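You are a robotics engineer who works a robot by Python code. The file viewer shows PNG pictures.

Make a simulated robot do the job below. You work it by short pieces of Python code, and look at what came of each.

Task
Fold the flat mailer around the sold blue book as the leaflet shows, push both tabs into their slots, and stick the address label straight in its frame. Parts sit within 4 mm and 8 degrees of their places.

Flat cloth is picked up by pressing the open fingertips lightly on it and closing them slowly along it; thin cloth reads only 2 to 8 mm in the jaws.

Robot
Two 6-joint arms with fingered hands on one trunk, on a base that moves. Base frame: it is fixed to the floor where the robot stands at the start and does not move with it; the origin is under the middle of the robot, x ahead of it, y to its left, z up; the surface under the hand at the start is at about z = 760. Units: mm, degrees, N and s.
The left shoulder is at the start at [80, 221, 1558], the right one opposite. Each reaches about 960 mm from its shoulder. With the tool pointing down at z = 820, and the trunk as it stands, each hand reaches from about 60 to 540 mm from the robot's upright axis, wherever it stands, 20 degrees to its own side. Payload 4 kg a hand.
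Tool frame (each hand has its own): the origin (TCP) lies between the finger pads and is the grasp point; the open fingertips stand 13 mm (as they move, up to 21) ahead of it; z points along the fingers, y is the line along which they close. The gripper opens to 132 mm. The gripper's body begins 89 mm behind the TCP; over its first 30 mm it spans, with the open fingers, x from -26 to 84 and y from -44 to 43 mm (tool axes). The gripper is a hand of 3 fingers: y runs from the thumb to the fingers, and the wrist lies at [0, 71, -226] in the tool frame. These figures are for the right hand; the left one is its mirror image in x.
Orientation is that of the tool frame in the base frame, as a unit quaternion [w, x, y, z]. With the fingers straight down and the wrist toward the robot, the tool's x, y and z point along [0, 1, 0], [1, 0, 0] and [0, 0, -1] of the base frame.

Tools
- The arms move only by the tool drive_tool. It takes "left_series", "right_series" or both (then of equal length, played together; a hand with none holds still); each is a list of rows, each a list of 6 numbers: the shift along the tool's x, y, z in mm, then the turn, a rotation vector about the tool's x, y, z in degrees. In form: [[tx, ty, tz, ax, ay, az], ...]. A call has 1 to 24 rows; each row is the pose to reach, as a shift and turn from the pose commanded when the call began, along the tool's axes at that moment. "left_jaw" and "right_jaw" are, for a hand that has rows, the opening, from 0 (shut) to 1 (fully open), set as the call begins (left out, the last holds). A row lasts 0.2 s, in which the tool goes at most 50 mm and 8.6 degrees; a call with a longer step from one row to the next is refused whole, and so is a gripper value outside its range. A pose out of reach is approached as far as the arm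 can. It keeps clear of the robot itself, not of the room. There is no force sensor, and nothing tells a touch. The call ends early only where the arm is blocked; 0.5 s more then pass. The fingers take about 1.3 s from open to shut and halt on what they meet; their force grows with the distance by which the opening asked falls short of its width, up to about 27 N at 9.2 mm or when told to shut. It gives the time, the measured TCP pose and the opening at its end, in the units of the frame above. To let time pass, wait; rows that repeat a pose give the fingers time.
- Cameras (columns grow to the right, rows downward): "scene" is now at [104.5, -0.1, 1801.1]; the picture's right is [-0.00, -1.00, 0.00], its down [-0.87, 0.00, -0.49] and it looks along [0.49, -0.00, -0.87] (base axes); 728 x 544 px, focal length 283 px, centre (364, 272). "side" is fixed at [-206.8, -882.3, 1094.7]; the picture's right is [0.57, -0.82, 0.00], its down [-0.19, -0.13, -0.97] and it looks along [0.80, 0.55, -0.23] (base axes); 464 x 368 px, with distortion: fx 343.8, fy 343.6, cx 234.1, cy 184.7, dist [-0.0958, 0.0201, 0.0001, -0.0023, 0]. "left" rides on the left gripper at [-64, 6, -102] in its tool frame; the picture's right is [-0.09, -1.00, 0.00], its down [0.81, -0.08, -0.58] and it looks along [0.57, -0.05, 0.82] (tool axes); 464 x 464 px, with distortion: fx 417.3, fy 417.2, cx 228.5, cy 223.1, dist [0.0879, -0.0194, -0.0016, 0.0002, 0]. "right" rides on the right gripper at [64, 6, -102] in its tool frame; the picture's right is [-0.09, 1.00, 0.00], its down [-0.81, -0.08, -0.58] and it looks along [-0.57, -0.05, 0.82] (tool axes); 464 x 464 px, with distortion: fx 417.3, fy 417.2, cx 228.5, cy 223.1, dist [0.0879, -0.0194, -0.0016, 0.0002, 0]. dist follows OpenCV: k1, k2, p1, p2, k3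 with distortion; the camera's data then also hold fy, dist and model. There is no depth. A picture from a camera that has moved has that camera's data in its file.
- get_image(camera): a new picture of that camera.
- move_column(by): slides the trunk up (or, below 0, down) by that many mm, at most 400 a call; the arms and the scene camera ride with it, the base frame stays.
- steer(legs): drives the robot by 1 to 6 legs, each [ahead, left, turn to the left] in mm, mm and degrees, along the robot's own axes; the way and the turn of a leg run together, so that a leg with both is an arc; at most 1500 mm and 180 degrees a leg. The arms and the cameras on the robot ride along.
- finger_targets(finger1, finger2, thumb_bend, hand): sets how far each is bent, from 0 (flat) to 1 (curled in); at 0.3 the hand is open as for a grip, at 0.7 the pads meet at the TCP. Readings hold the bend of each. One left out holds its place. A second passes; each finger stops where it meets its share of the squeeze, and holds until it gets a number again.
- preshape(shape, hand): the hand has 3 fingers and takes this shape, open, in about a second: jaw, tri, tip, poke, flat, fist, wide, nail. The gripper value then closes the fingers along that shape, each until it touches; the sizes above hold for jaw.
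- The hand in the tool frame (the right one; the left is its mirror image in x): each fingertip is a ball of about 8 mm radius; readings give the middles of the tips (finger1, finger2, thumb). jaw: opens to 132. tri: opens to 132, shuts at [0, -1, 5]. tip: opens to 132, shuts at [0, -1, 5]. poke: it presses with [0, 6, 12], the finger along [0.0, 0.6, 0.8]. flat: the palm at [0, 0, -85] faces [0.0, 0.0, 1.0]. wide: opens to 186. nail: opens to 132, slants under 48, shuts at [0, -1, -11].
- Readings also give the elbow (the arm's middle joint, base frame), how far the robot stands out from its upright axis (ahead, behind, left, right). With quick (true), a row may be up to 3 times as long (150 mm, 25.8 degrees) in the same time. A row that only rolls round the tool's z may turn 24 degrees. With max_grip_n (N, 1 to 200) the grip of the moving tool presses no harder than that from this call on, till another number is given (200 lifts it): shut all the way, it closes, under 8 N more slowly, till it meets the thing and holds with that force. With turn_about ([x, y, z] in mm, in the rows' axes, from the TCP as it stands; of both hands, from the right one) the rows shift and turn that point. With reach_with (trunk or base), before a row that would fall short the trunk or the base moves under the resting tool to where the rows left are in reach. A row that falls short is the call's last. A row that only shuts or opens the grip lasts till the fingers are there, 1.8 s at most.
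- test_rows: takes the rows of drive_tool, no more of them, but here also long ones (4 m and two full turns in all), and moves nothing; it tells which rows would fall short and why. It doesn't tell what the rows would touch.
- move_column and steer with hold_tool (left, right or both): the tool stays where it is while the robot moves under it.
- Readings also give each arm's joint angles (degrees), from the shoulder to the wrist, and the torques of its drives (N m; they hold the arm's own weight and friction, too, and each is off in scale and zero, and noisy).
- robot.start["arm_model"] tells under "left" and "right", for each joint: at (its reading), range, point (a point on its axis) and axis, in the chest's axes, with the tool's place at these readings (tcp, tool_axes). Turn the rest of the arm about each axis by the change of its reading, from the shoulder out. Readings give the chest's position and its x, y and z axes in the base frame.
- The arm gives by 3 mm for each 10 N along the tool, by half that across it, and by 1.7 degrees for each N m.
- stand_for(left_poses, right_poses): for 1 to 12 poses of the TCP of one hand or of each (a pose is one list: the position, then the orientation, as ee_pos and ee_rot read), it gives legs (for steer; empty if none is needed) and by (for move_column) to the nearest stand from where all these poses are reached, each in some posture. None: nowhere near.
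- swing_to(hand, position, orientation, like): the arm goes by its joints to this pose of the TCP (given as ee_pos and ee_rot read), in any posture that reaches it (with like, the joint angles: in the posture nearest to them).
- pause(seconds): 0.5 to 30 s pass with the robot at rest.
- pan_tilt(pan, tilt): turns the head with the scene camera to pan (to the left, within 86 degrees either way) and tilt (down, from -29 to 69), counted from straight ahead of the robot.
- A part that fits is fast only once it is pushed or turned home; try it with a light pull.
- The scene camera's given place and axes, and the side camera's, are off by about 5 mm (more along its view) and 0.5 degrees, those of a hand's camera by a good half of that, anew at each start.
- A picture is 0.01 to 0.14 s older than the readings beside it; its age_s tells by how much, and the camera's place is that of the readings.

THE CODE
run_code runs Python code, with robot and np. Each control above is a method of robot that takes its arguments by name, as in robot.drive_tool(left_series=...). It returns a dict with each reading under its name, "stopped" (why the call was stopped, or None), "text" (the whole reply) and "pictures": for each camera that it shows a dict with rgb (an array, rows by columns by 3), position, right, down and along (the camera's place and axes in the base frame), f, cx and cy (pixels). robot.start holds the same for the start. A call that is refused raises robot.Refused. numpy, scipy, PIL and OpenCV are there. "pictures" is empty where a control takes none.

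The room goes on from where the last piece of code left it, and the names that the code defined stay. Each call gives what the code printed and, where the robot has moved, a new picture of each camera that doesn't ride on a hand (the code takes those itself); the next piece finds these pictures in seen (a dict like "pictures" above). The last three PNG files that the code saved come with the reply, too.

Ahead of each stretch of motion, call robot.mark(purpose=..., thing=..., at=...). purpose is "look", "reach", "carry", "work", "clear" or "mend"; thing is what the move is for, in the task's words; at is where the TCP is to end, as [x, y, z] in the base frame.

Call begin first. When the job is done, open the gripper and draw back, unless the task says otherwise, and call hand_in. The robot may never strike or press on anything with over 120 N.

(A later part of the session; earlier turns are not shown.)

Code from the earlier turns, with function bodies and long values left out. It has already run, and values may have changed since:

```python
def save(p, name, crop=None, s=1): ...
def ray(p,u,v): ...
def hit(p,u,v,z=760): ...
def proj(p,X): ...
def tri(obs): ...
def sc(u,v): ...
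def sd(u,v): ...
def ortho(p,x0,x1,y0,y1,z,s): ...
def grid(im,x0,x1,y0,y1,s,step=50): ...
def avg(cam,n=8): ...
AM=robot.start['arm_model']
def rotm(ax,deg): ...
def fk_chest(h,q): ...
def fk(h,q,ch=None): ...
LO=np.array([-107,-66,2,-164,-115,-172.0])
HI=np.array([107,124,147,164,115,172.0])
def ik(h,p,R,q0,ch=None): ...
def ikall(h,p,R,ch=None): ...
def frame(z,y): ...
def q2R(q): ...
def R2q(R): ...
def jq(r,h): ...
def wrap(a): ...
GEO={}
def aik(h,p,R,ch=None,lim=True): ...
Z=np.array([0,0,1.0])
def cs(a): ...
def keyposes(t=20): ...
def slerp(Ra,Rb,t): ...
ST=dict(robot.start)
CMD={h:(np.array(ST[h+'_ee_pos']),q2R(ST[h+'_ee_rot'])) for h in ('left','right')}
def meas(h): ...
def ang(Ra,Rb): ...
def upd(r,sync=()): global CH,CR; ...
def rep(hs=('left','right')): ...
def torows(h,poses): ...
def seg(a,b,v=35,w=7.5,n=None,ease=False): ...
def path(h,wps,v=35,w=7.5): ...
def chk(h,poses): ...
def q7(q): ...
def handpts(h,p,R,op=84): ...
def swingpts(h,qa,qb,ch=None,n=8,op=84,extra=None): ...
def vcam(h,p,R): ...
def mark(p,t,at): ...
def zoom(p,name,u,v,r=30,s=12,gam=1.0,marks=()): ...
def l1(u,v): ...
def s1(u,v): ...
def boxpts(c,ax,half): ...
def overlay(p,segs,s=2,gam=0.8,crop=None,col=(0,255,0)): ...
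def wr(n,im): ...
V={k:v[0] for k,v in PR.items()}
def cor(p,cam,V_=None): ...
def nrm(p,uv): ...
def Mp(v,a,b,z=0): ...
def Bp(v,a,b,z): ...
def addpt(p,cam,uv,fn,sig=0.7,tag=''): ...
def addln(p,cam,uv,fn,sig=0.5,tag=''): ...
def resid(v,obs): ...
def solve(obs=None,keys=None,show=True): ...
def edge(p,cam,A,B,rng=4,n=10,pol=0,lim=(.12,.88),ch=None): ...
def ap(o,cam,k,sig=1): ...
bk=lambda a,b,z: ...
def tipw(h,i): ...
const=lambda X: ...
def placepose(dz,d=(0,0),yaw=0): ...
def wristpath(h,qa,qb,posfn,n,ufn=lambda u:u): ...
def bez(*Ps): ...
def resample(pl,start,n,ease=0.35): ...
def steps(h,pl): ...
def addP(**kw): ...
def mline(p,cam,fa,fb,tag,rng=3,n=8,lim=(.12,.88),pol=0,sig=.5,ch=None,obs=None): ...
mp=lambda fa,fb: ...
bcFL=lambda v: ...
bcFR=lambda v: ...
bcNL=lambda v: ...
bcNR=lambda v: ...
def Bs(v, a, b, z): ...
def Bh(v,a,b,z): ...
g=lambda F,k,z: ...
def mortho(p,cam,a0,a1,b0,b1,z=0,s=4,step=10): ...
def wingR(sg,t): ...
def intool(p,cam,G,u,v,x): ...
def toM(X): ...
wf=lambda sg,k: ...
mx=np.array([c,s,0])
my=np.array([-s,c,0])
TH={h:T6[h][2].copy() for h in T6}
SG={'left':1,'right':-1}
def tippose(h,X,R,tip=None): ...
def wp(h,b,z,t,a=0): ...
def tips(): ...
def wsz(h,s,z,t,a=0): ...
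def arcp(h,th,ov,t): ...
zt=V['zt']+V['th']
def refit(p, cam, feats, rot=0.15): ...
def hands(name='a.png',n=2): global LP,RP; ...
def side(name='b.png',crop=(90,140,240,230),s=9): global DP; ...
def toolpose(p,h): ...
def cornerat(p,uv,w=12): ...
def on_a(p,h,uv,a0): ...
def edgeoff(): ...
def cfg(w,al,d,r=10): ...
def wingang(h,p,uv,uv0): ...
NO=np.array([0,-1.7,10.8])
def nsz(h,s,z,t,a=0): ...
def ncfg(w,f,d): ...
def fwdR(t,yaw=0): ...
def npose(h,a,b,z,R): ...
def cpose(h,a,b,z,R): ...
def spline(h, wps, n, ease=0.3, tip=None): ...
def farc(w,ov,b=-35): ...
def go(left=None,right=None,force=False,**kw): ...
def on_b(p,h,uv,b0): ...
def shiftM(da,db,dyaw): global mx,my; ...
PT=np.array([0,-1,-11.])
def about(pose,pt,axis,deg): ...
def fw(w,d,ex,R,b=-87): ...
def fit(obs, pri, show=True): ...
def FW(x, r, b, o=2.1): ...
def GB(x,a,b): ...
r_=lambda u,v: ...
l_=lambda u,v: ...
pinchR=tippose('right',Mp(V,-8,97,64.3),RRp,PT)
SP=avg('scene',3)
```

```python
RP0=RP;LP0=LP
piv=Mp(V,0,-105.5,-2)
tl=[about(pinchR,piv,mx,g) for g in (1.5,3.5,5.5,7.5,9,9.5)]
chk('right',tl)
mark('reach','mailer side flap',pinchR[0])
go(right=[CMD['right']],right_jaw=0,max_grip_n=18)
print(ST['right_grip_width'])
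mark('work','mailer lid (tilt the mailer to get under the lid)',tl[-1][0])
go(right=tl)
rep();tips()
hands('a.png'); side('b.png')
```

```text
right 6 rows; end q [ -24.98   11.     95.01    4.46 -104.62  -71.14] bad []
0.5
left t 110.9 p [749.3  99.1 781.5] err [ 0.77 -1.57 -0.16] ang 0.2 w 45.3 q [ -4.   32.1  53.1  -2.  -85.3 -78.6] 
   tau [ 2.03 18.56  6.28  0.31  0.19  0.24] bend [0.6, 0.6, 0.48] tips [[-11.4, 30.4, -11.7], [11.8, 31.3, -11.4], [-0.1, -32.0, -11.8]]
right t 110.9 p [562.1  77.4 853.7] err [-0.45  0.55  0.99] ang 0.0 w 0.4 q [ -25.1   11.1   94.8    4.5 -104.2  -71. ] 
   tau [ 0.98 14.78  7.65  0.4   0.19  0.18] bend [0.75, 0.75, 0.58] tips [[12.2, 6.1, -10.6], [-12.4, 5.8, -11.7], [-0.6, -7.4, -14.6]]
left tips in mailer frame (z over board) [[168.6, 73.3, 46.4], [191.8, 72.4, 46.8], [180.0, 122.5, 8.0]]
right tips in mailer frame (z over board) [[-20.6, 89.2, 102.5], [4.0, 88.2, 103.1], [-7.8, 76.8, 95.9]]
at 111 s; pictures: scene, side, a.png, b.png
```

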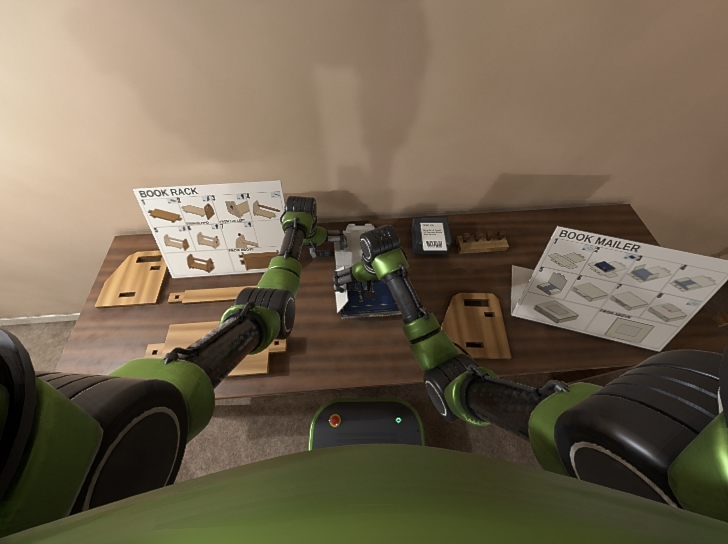

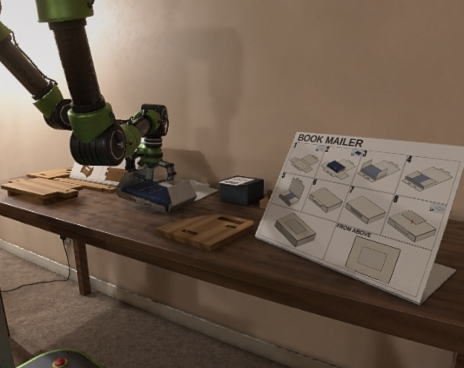

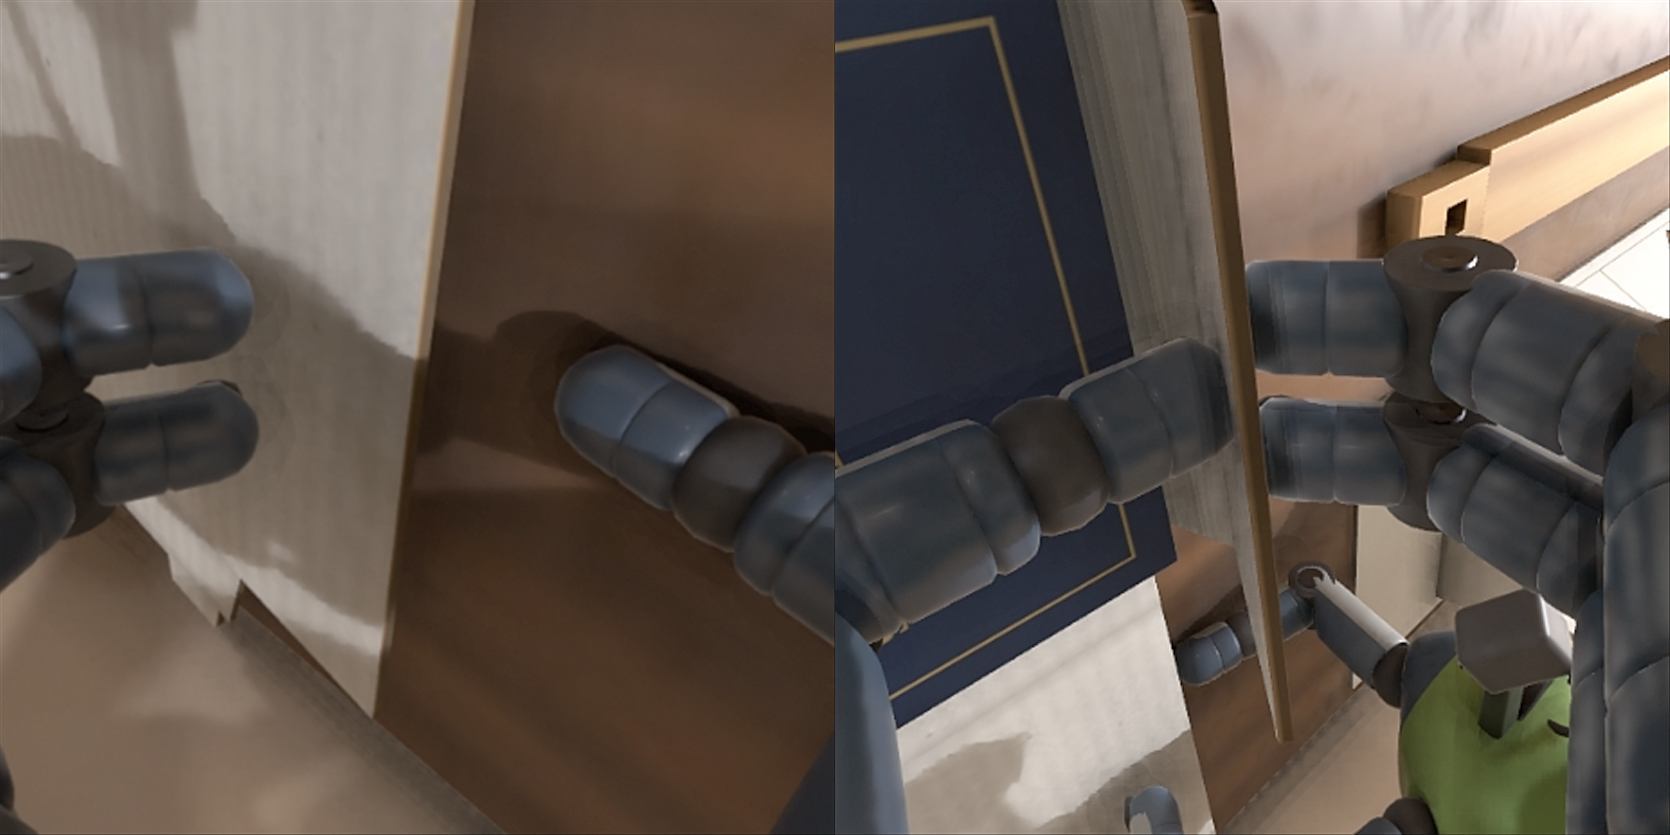

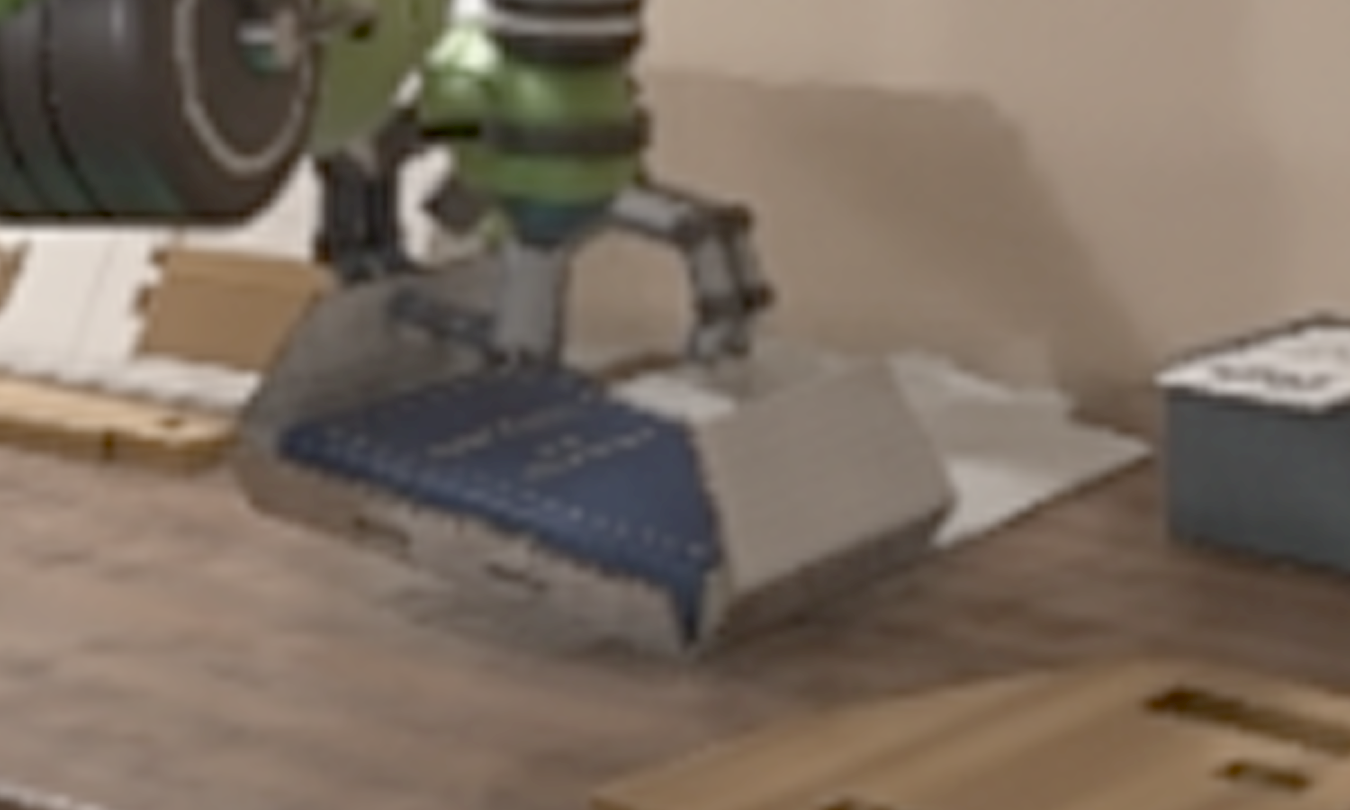

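```python
print('corner before',on_a(LP0,'left',(466/1.8,635/1.8),258),' now',on_a(LP,'left',(374/1.8,716/1.8),258))
def LW(t,pitch,yaw=0):
    # left hand, tool y to -b, tilt t; pitch: wrist toward the robot
    return rotm(Z,yaw)@rotm(my,-pitch)@wingR(1,t)
print(LW(38,20)[:,2]@np.stack([mx,my,Z],1))
def show(h,pose,txt=''):
    s=aik(h,*pose,None,False);w=pose[0]+pose[1]@np.array([0,71,-226.])
    q0=jq(ST,h)
    s=sorted(s,key=lambda x:np.abs(wrap(x-q0))[:5].max())
    print(txt,'q',s[0].round(0) if s else None,'wristM',toM(w).round(0),'wristW',w.round(0))
for a,b,z,t,p in [(220,86,8.5,38,0),(220,86,8.5,38,12),(210,86,80,42,15),(150,86,150,45,18),(75,86,170,45,20),(-20,86,125,45,20),(-47,86,47,45,20)]:
    show('left',cpose('left',a,b,z,LW(t,p)),str((a,z,t,p)))
def RW(t,pitch,yaw=0): return rotm(Z,yaw)@rotm(my,-pitch)@wingR(-1,t)
for p in (35,45,50):
    show('right',(Mp(V,-25,0,45),RW(0,p)),'R %d'%p)
    show('right',(Mp(V,-35,0,95),RW(0,p)),'R hi %d'%p)
# left hold pose candidates: y toward the robot
def LH(pitch,lean,yaw=0):
    R=frame(-Z,-mx)
    return rotm(Z,yaw)@rotm(mx,-lean)@rotm(my,-pitch)@R
for pitch,lean,yaw in [(35,0,0),(35,25,0),(30,35,0),(25,45,0),(30,35,15),(30,35,-15),(30,20,-25)]:
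    R=LH(pitch,lean,yaw);print(R.T@np.stack([mx,my,Z],1))
    show('left',cpose('left',-47,86,47,R),str((pitch,lean,yaw)))
m=AM['left'];print(GEO['left'])
```

```text
corner before [258.   103.86   1.08]  now [258.   100.69  30.54]
[ 0.27 -0.62 -0.74]
(220, 8.5, 38, 0) q [ -7.  47.  26.  -2. -74. -76.] wristM [220. 138. 239.] wristW [ 782.  152. 1002.]
(220, 8.5, 38, 12) q [ -8.  32.  52.  -5. -73. -74.] wristM [171. 138. 234.] wristW [735. 145. 997.]
(210, 80, 42, 15) q [ -7.  27.  72.  -2. -84. -76.] wristM [151. 154. 299.] wristW [ 712.  159. 1062.]
(150, 150, 45, 18) q [ -7.  17.  97.   0. -96. -76.] wristM [ 81. 166. 362.] wristW [ 641.  161. 1125.]
(75, 170, 45, 20) q [ -10.    7.  114.   -1. -101.  -74.] wristM [ -2. 166. 379.] wristW [ 559.  151. 1142.]
(-20, 125, 45, 20) q [-16.  -9. 123.  -3. -94. -69.] wristM [-97. 166. 334.] wristW [ 465.  139. 1097.]
(-47, 47, 45, 20) q [-18. -15. 116.  -4. -80. -66.] wristM [-124.  166.  256.] wristW [ 438.  135. 1019.]
R 35 q [-46.  -4. 101. -52. -97. -45.] wristM [-155.   71.  230.] wristW [420.  38. 993.]
R hi 35 q [ -47.   -4.  109.  -53. -103.  -52.] wristM [-165.   71.  280.] wristW [ 410.   36. 1043.]
R 45 q [-49.  -7. 100. -57. -93. -34.] wristM [-185.   71.  205.] wristW [390.  34. 968.]
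R hi 45 q [-50.  -8. 109. -58. -98. -41.] wristM [-195.   71.  255.] wristW [ 380.   33. 1018.]
R 50 q [-50.  -8.  99. -60. -91. -28.] wristM [-198.   71.  190.] wristW [377.  32. 953.]
R hi 50 q [-52. -10. 108. -61. -96. -35.] wristM [-208.   71.  240.] wristW [ 367.   31. 1003.]
[[ 0.   -1.   -0.  ]
 [-0.82  0.   -0.57]
 [ 0.57  0.   -0.82]]
(35, 0, 0) q [-50. -21. 105. -76. -57. -92.] wristM [-253.   86.  164.] wristW [321.  41. 927.]
[[ 0.   -0.91  0.42]
 [-0.82 -0.24 -0.52]
 [ 0.57 -0.35 -0.74]]
(35, 25, 0) q [-42. -27. 107. -81. -42. -64.] wristM [-253.  136.  153.] wristW [314.  90. 916.]
[[ 0.   -0.82  0.57]
 [-0.87 -0.29 -0.41]
 [ 0.5  -0.5  -0.71]]
(30, 35, 0) q [-34. -29. 108. -75. -29. -61.] wristM [-242.  164.  157.] wristW [322. 118. 920.]
[[ 0.   -0.71  0.71]
 [-0.91 -0.3  -0.3 ]
 [ 0.42 -0.64 -0.64]]
(25, 45, 0) q [-24. -30. 108. -63. -14. -66.] wristM [-229.  193.  153.] wristW [330. 149. 916.]
[[ 0.21 -0.79  0.57]
 [-0.76 -0.5  -0.41]
 [ 0.61 -0.35 -0.71]]
(30, 35, 15) q [-47. -24. 106. -76. -57. -54.] wristM [-255.  111.  157.] wristW [315.  64. 920.]
[[-0.21 -0.79  0.57]
 [-0.91 -0.05 -0.41]
 [ 0.35 -0.61 -0.71]]
(30, 35, -15) q [ -17.  -29.  109.   22.   -6. -166.] wristM [-215.  211.  157.] wristW [342. 169. 920.]
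[[-0.4  -0.85  0.34]
 [-0.86  0.21 -0.47]
 [ 0.33 -0.48 -0.81]]
(30, 20, -25) q [-16. -28. 111.  36. -14. 163.] wristM [-204.  210.  173.] wristW [353. 170. 936.]
{'Rt': array([[-0.  ,  1.  ,  0.01],
       [ 1.  ,  0.  ,  0.  ],
       [-0.  ,  0.01, -1.  ]]), 'wt': array([   0.09,   70.75, -225.58]), 'W': array([ 662.9,  220.9, -385.9]), 'S': array([ 74.4, 220.8,   0.4]), 'E': array([ 339.9,  220.8, -267.1])}
at 111 s; pictures: none, as the robot has not moved
```

```python
Lin=cpose('left',217,86,8.5,LW(38,12))
pl=spline('left',[Lin],4,ease=0.4)
pr=[CMD['right']]*3+[about(pinchR,piv,mx,g) for g in (7.5,4.5,2.2,1.2)]
chk('left',pl);print(steps('left',pl))
mark('reach','mailer lid',Lin[0])
go(left=pl,right=pr)
mark('clear','mailer side flap',pr[-1][0])
go(right=[CMD['right']],right_jaw=46/132)
rep();tips()
hands('a.png'); side('b.png')
```

```text
left 4 rows; end q [ -7.79  31.8   52.79  -5.26 -73.62 -73.71] bad []
(np.float64(14.67203436763043), np.float64(3.4500000000000015))
left t 114.2 p [787.6  67.1 780. ] err [-0.47 -1.34 -0.36] ang 0.2 w 45.2 q [ -7.8  31.8  52.5  -5.2 -73.1 -73.4] 
   tau [ 1.17 19.46  6.83  0.43  0.42  0.38] bend [0.6, 0.6, 0.48] tips [[-11.4, 30.4, -11.7], [11.8, 31.3, -11.4], [0.4, -32.0, -10.8]]
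right t 114.2 p [562.1  88.7 822.2] err [ 0.97  0.77 -1.09] ang 0.1 w 45.5 q [ -30.2   13.1   89.2   -3.7 -103.7  -67.7] 
   tau [-0.16 13.67  7.07  0.11 -0.07  0.14] bend [0.6, 0.6, 0.48] tips [[12.1, 29.6, -9.8], [-11.7, 31.2, -10.8], [0.0, -31.9, -11.8]]
left tips in mailer frame (z over board) [[197.0, 36.7, 41.9], [219.7, 35.9, 47.1], [216.6, 85.2, 6.0]]
right tips in mailer frame (z over board) [[-19.0, 121.6, 84.5], [4.8, 122.3, 86.3], [-7.0, 70.8, 49.8]]
at 114 s; pictures: scene, side, a.png, b.png
```

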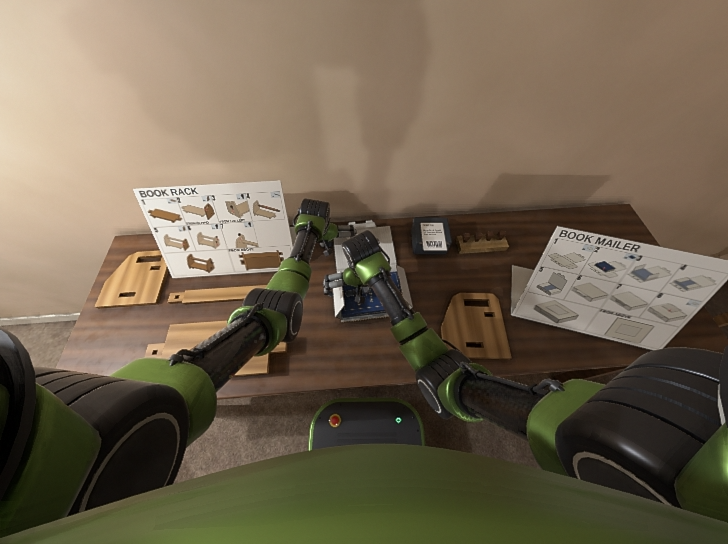

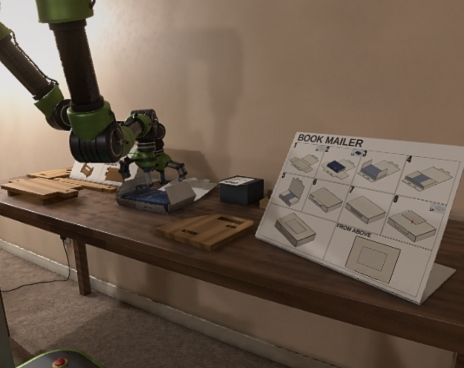

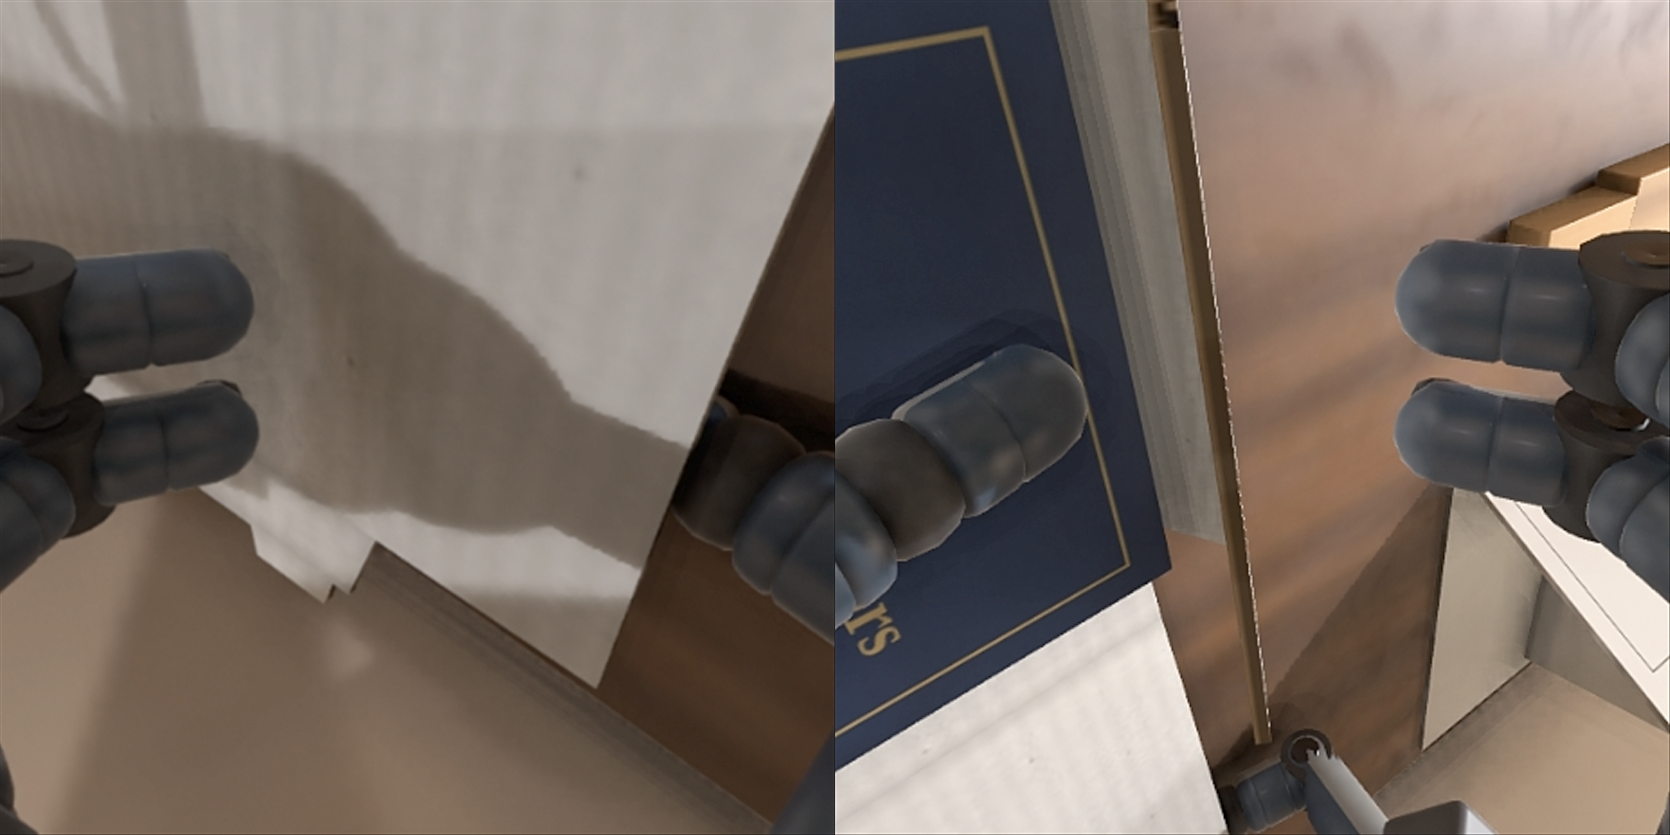

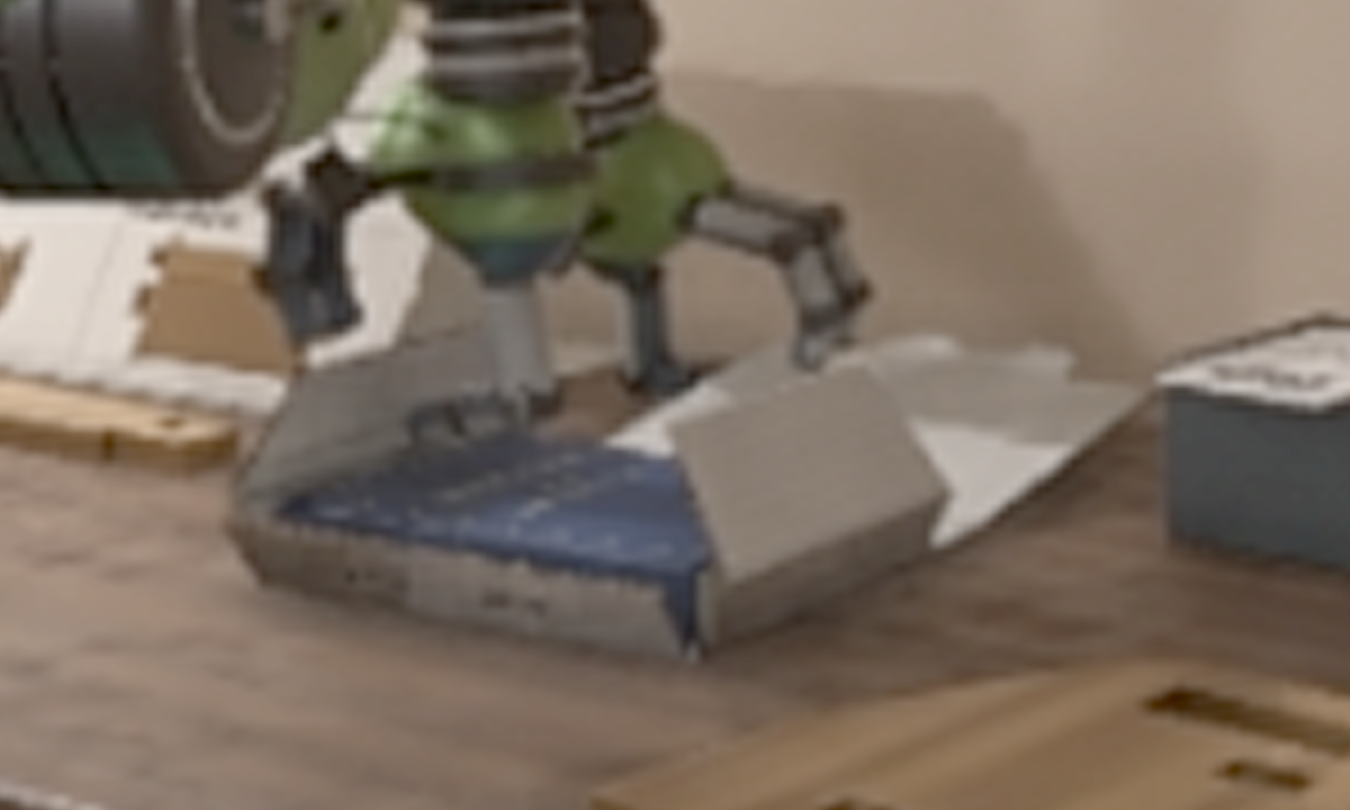

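```python
def LID(x,d,b,o=0):  # lid point: d from the lid crease, o toward the outer face (mid-plane at z=-1)
    c,s=cs(x['be']);c2,s2=cs(x['be']+x['ph'])
    return (72.5+37*c+d*c2+o*s2,b,-1+37*s+d*s2-o*c2)
def BW(x,r,b,o=0):
    c,s=cs(x['be']);return (72.5+r*c+o*s,b,-1+r*s-o*c)
wr('a.png',np.hstack([zoom(RP,None,170,310,40,10,0.7),zoom(RP,None,100,25,40,10,0.7)]))
for nm,P_,g1,g2 in (('before',RP0,(1004,22),(1143,568)),('now',RP,(987,31),(1129,565))):
    print(nm,[toM(hit(cor(P_,'right'),*r_(*g),zt+29.3)).round(1) for g in (g1,g2)])
print('back wall edge',toM(hit(cor(RP0,'right'),*r_(1165,592),zt)),toM(hit(cor(RP0,'right'),*r_(1220,833),zt)))
obs=[(RP,'right',r_(987,31),lambda x:GB(x,-51.8,89.1)),(RP,'right',r_(1129,565),lambda x:GB(x,55.7,89.1)),
 (LP,'left',l_(598,687),lambda x:LID(x,148.7,104.4,-1)),
 (LP,'left',l_(375,542),lambda x:LID(x,148.7,55,-1),2),
 (LP,'left',l_(828,115),lambda x:(LID(x,0,104.4,-1),LID(x,149,104.4,-1))),
 (RP,'right',r_(1155,585),lambda x:(BW(x,0,104.4,-1),BW(x,37,104.4,-1))),
 (RP,'right',r_(1222,810),lambda x:(LID(x,0,104.4,-1),LID(x,149,104.4,-1)))]
x=fit(obs,dict(ka=(0,4),kb=(0,4),ky=(0,1),be=(5.5,1.5),ph=(4,1.5),dy=(0,1.5)))
```

```text
before [array([-53.2,  89.5,  29.3]), array([55.4, 89.6, 29.3])]
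now [array([-53.4,  86.5,  29.3]), array([55.6, 86. , 29.3])]
back wall edge [101.16 104.24   0.  ] [242.34 105.12   0.  ]
da=3.2(1.5) db=-3.1(0.6) dy=-0.2(0.2) dz=0.9(0.6) ka=-5.2(1.6) kb=-0.1(0.7) ky=-0.0(0.3) be=5.1(0.9) ph=3.8(1.1) 
 res [0.4, 0.9, 0.3, 0.9, 0.1, 0.3, 0.0]
at 114 s; pictures: a.png
```

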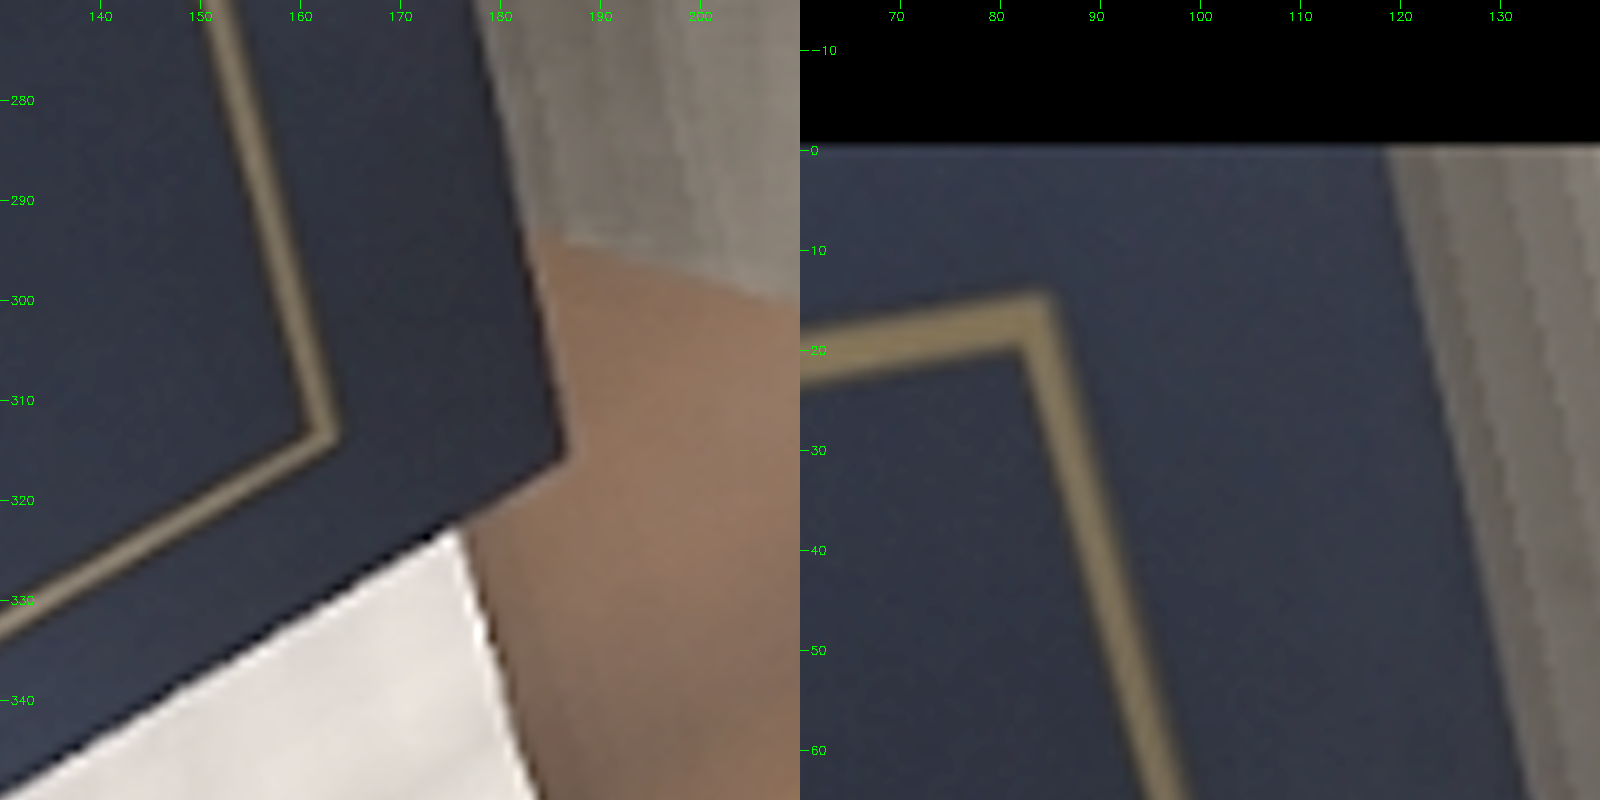

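```python
def SW(x,r,a,sg=1,o=-1):
    c,s=cs(x['wl' if sg>0 else 'wr']);return (a,sg*(105.5+r*c+o*s),-1+r*s-o*c)
def FL(x,r,a,sg=1,o=-1):
    c,s=cs(x['wl' if sg>0 else 'wr']);c2,s2=cs(x['fl' if sg>0 else 'fr']);return (a,sg*(105.5+32.5*c+r*c2+o*s2),-1+32.5*s+r*s2-o*c2)
obs2=obs+[(RP,'right',np.array([[188,294.],[200,297.3],[209,300]]),lambda x:(SW(x,0,71),SW(x,32,71))),
 (RP,'right',r_(1262,743),lambda x:FL(x,60.5,58.1,1,0)),
 (RP,'right',(186.8,315.8),lambda x:GB(x,64.5,98.7))]
x=fit(obs2,dict(ka=(0,4),kb=(0,4),ky=(0,1),be=(5.5,1.5),ph=(4,1.5),dy=(0,1.5),wl=(57,3),fl=(125,3)))
obs3=[o for o in obs2 if o[1]=='right']
x=fit(obs3,dict(ka=(0,4),kb=(0,4),ky=(0,1),be=(5.5,1.5),ph=(4,1.5),dy=(0,1.5),wl=(57,3),fl=(125,3)))
```

```text
da=1.9(0.7) db=-3.2(0.6) dy=-0.2(0.2) dz=1.0(0.5) ka=-3.8(0.8) kb=0.0(0.6) ky=-0.0(0.3) be=5.1(0.9) ph=4.0(1.1) wl=60.2(1.5) fl=122.8(0.7) 
 res [0.3, 0.9, 0.3, 1.3, 0.1, 0.5, 0.5, 0.6, 0.6, 0.2]
da=0.8(1.4) db=-3.3(1.1) dy=-0.3(0.5) dz=1.1(0.5) ka=-2.8(1.4) kb=0.1(1.1) ky=0.1(0.5) be=5.4(1.3) ph=3.9(1.4) wl=60.9(1.6) fl=122.5(0.8) 
 res [0.2, 0.7, 0.1, 0.0, 0.2, 0.4, 0.3]
at 114 s; pictures: none, as the robot has not moved
```

```python
RP=avg('right',8)
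wr('a.png',np.hstack([zoom(RP,None,183,25,25,16,0.6),zoom(RP,None,232,400,25,16,0.6)]))
wr('b.png',np.hstack([zoom(RP,None,200,300,25,16,0.6),zoom(RP0,None,183,25,25,16,0.6)]))
```

```text
at 114 s; pictures: a.png, b.png
```

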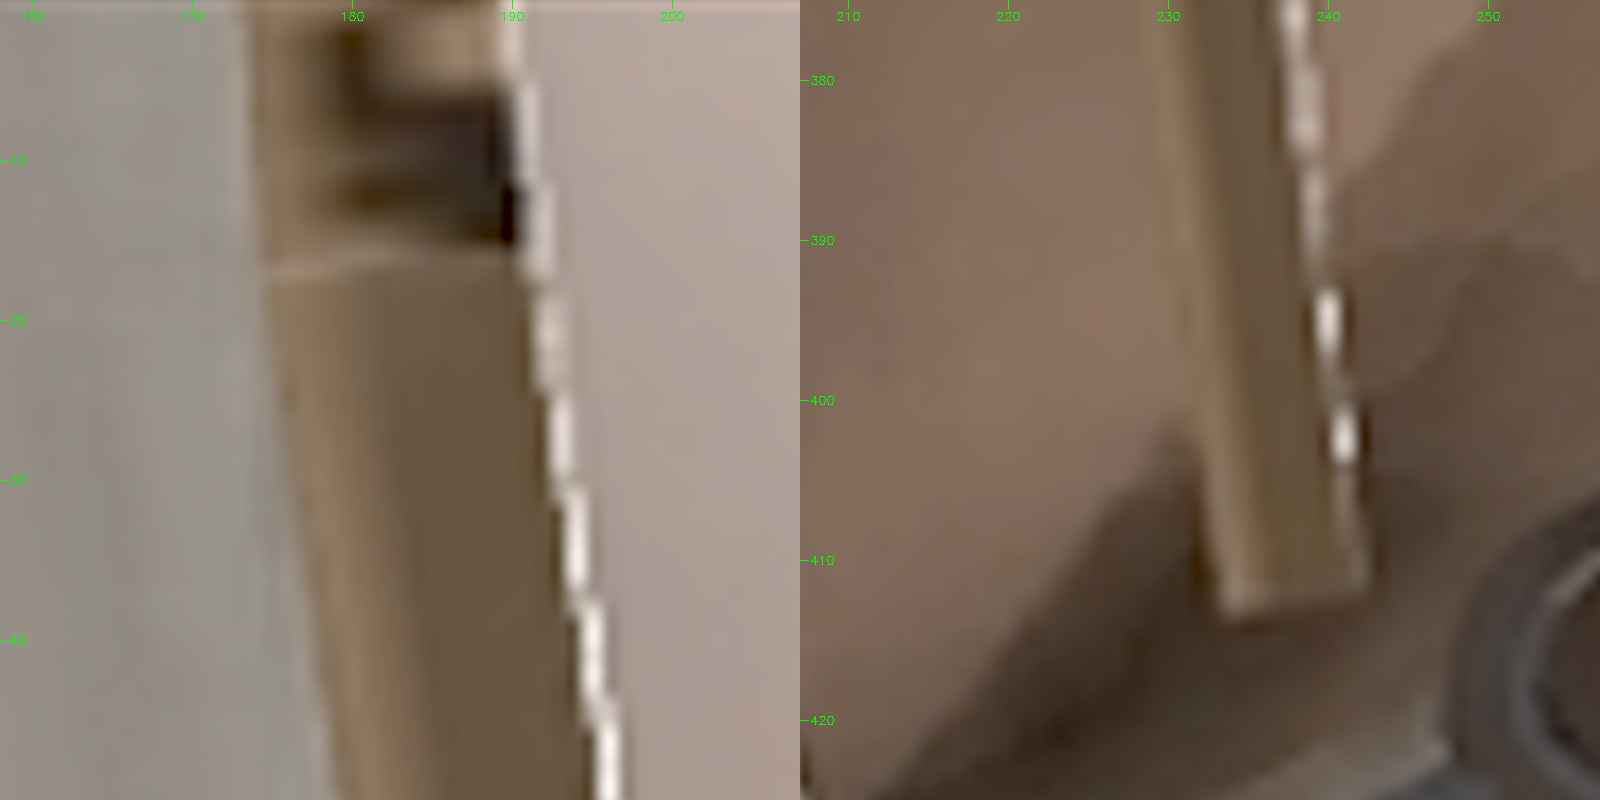

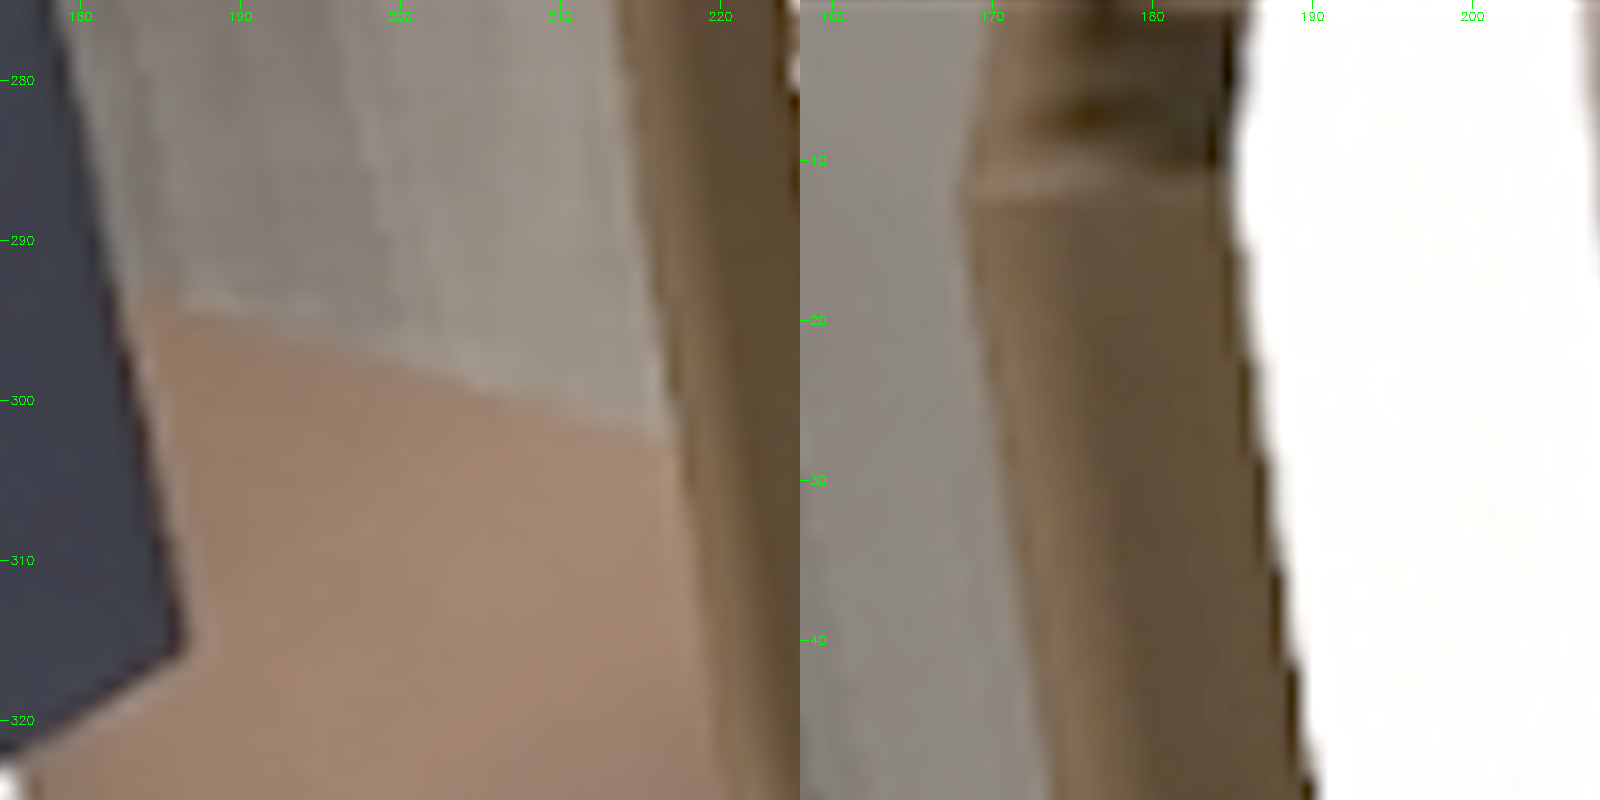

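```python
def FLx(x,a):
    p=FL(x,x['fL'],a,1,0);return p
o4=[(RP,'right',(84.0,17.0),lambda x:GB(x,-51.8,89.1)),(RP,'right',(162.8,313.3),lambda x:GB(x,55.7,89.1)),
 (RP,'right',(186.8,315.8),lambda x:GB(x,64.5,98.7)),
 (RP,'right',(183.2,16.3),lambda x:FLx(x,-x['fa'])),(RP,'right',(238,412.8),lambda x:FLx(x,x['fa'])),
 (RP,'right',np.array([[188,294.4],[200,297.4],[212,301.3]]),lambda x:(SW(x,0,x['wa']),SW(x,32,x['wa']))),
 (RP,'right',r_(1155,585),lambda x:(BW(x,0,104.4,-1),BW(x,37,104.4,-1))),
 (RP,'right',r_(1222,810),lambda x:(LID(x,0,104.4,-1),LID(x,149,104.4,-1)))]
x=fit(o4,dict(ka=(0,4),kb=(0,4),ky=(0,1),be=(5.5,1.),ph=(4,1.),dy=(0,1.5),wl=(58,4),fl=(125,3),fL=(60.5,0.7),fa=(58.1,0.5),wa=(71,1),dz=(0,1.5)))
```

```text
da=-0.3(0.7) db=-3.6(0.6) dy=-0.2(0.2) dz=1.2(0.5) ka=-1.8(0.8) kb=0.4(0.7) ky=0.1(0.3) be=5.5(0.9) ph=3.9(0.9) wl=61.9(1.9) fl=121.8(0.7) fL=60.6(0.6) fa=58.3(0.5) wa=71.6(0.7) 
 res [0.1, 0.3, 0.3, 0.1, 0.2, 0.3, 0.3, 0.1]
at 114 s; pictures: none, as the robot has not moved
```

```python
shiftM(0.3,-3.3,-0.2)
RH=RW(3,45)
def midpose(a,b,z,R,tz): return (Mp(V,a,b,z)-R@np.array([0,0,tz]),R)
hov=midpose(-26,1,109,RH,-12)
w1=midpose(-12,80,92,slerp(CMD['right'][1],RH,0.25),-12)
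pr=spline('right',[w1,hov],8,ease=0.3,tip=[0,0,-12])
print(steps('right',pr));chk('right',pr)
for p,R in pr: print(toM(np.array([p+R@np.array(t) for t in ST['right_fingertips']])).round(0).tolist())
```

```text
(np.float64(16.13483512447922), np.float64(7.906247314655559))
right 8 rows; end q [-46.56  -7.52 109.84 -55.59 -93.93 -43.29] bad []
[[-23.0, 118.0, 94.0], [1.0, 119.0, 97.0], [-9.0, 65.0, 63.0]]
[[-25.0, 110.0, 101.0], [-1.0, 110.0, 107.0], [-10.0, 55.0, 75.0]]
[[-27.0, 99.0, 103.0], [-4.0, 99.0, 111.0], [-11.0, 42.0, 83.0]]
[[-29.0, 86.0, 104.0], [-7.0, 86.0, 115.0], [-13.0, 27.0, 90.0]]
[[-31.0, 72.0, 104.0], [-10.0, 72.0, 117.0], [-16.0, 12.0, 97.0]]
[[-32.0, 58.0, 103.0], [-13.0, 58.0, 118.0], [-19.0, -4.0, 102.0]]
[[-33.0, 43.0, 102.0], [-16.0, 44.0, 118.0], [-22.0, -18.0, 105.0]]
[[-34.0, 31.0, 100.0], [-18.0, 32.0, 118.0], [-25.0, -31.0, 108.0]]
at 114 s; pictures: none, as the robot has not moved
```

```python
mark('reach','both side flaps',midpose(-24,1,64,RH,-13)[0])
go(right=pr)
upd(robot.preshape(shape='wide',hand='right'))
rep(['right']);tips()
hands('a.png'); side('b.png')
```

```text
right t 117.3 p [567.8 -16.7 863.5] err [ 2.52  0.18 -0.07] ang 0.1 w 182.2 q [-46.7  -7.2 109.3 -55.7 -93.9 -43. ] 
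   tau [-0.11  6.81  7.48 -0.68  0.1   0.17] bend [0.06, 0.05, 0.26] tips [[12.8, 99.3, -9.4], [-12.1, 99.3, -9.2], [-0.1, -100.2, -12.3]]
left tips in mailer frame (z over board) [[196.5, 40.3, 41.8], [219.1, 39.5, 47.0], [215.3, 90.3, 6.8]]
right tips in mailer frame (z over board) [[-34.3, 100.2, 101.8], [-16.6, 100.2, 119.2], [-19.9, -99.2, 105.5]]
at 117 s; pictures: scene, side, a.png, b.png
```

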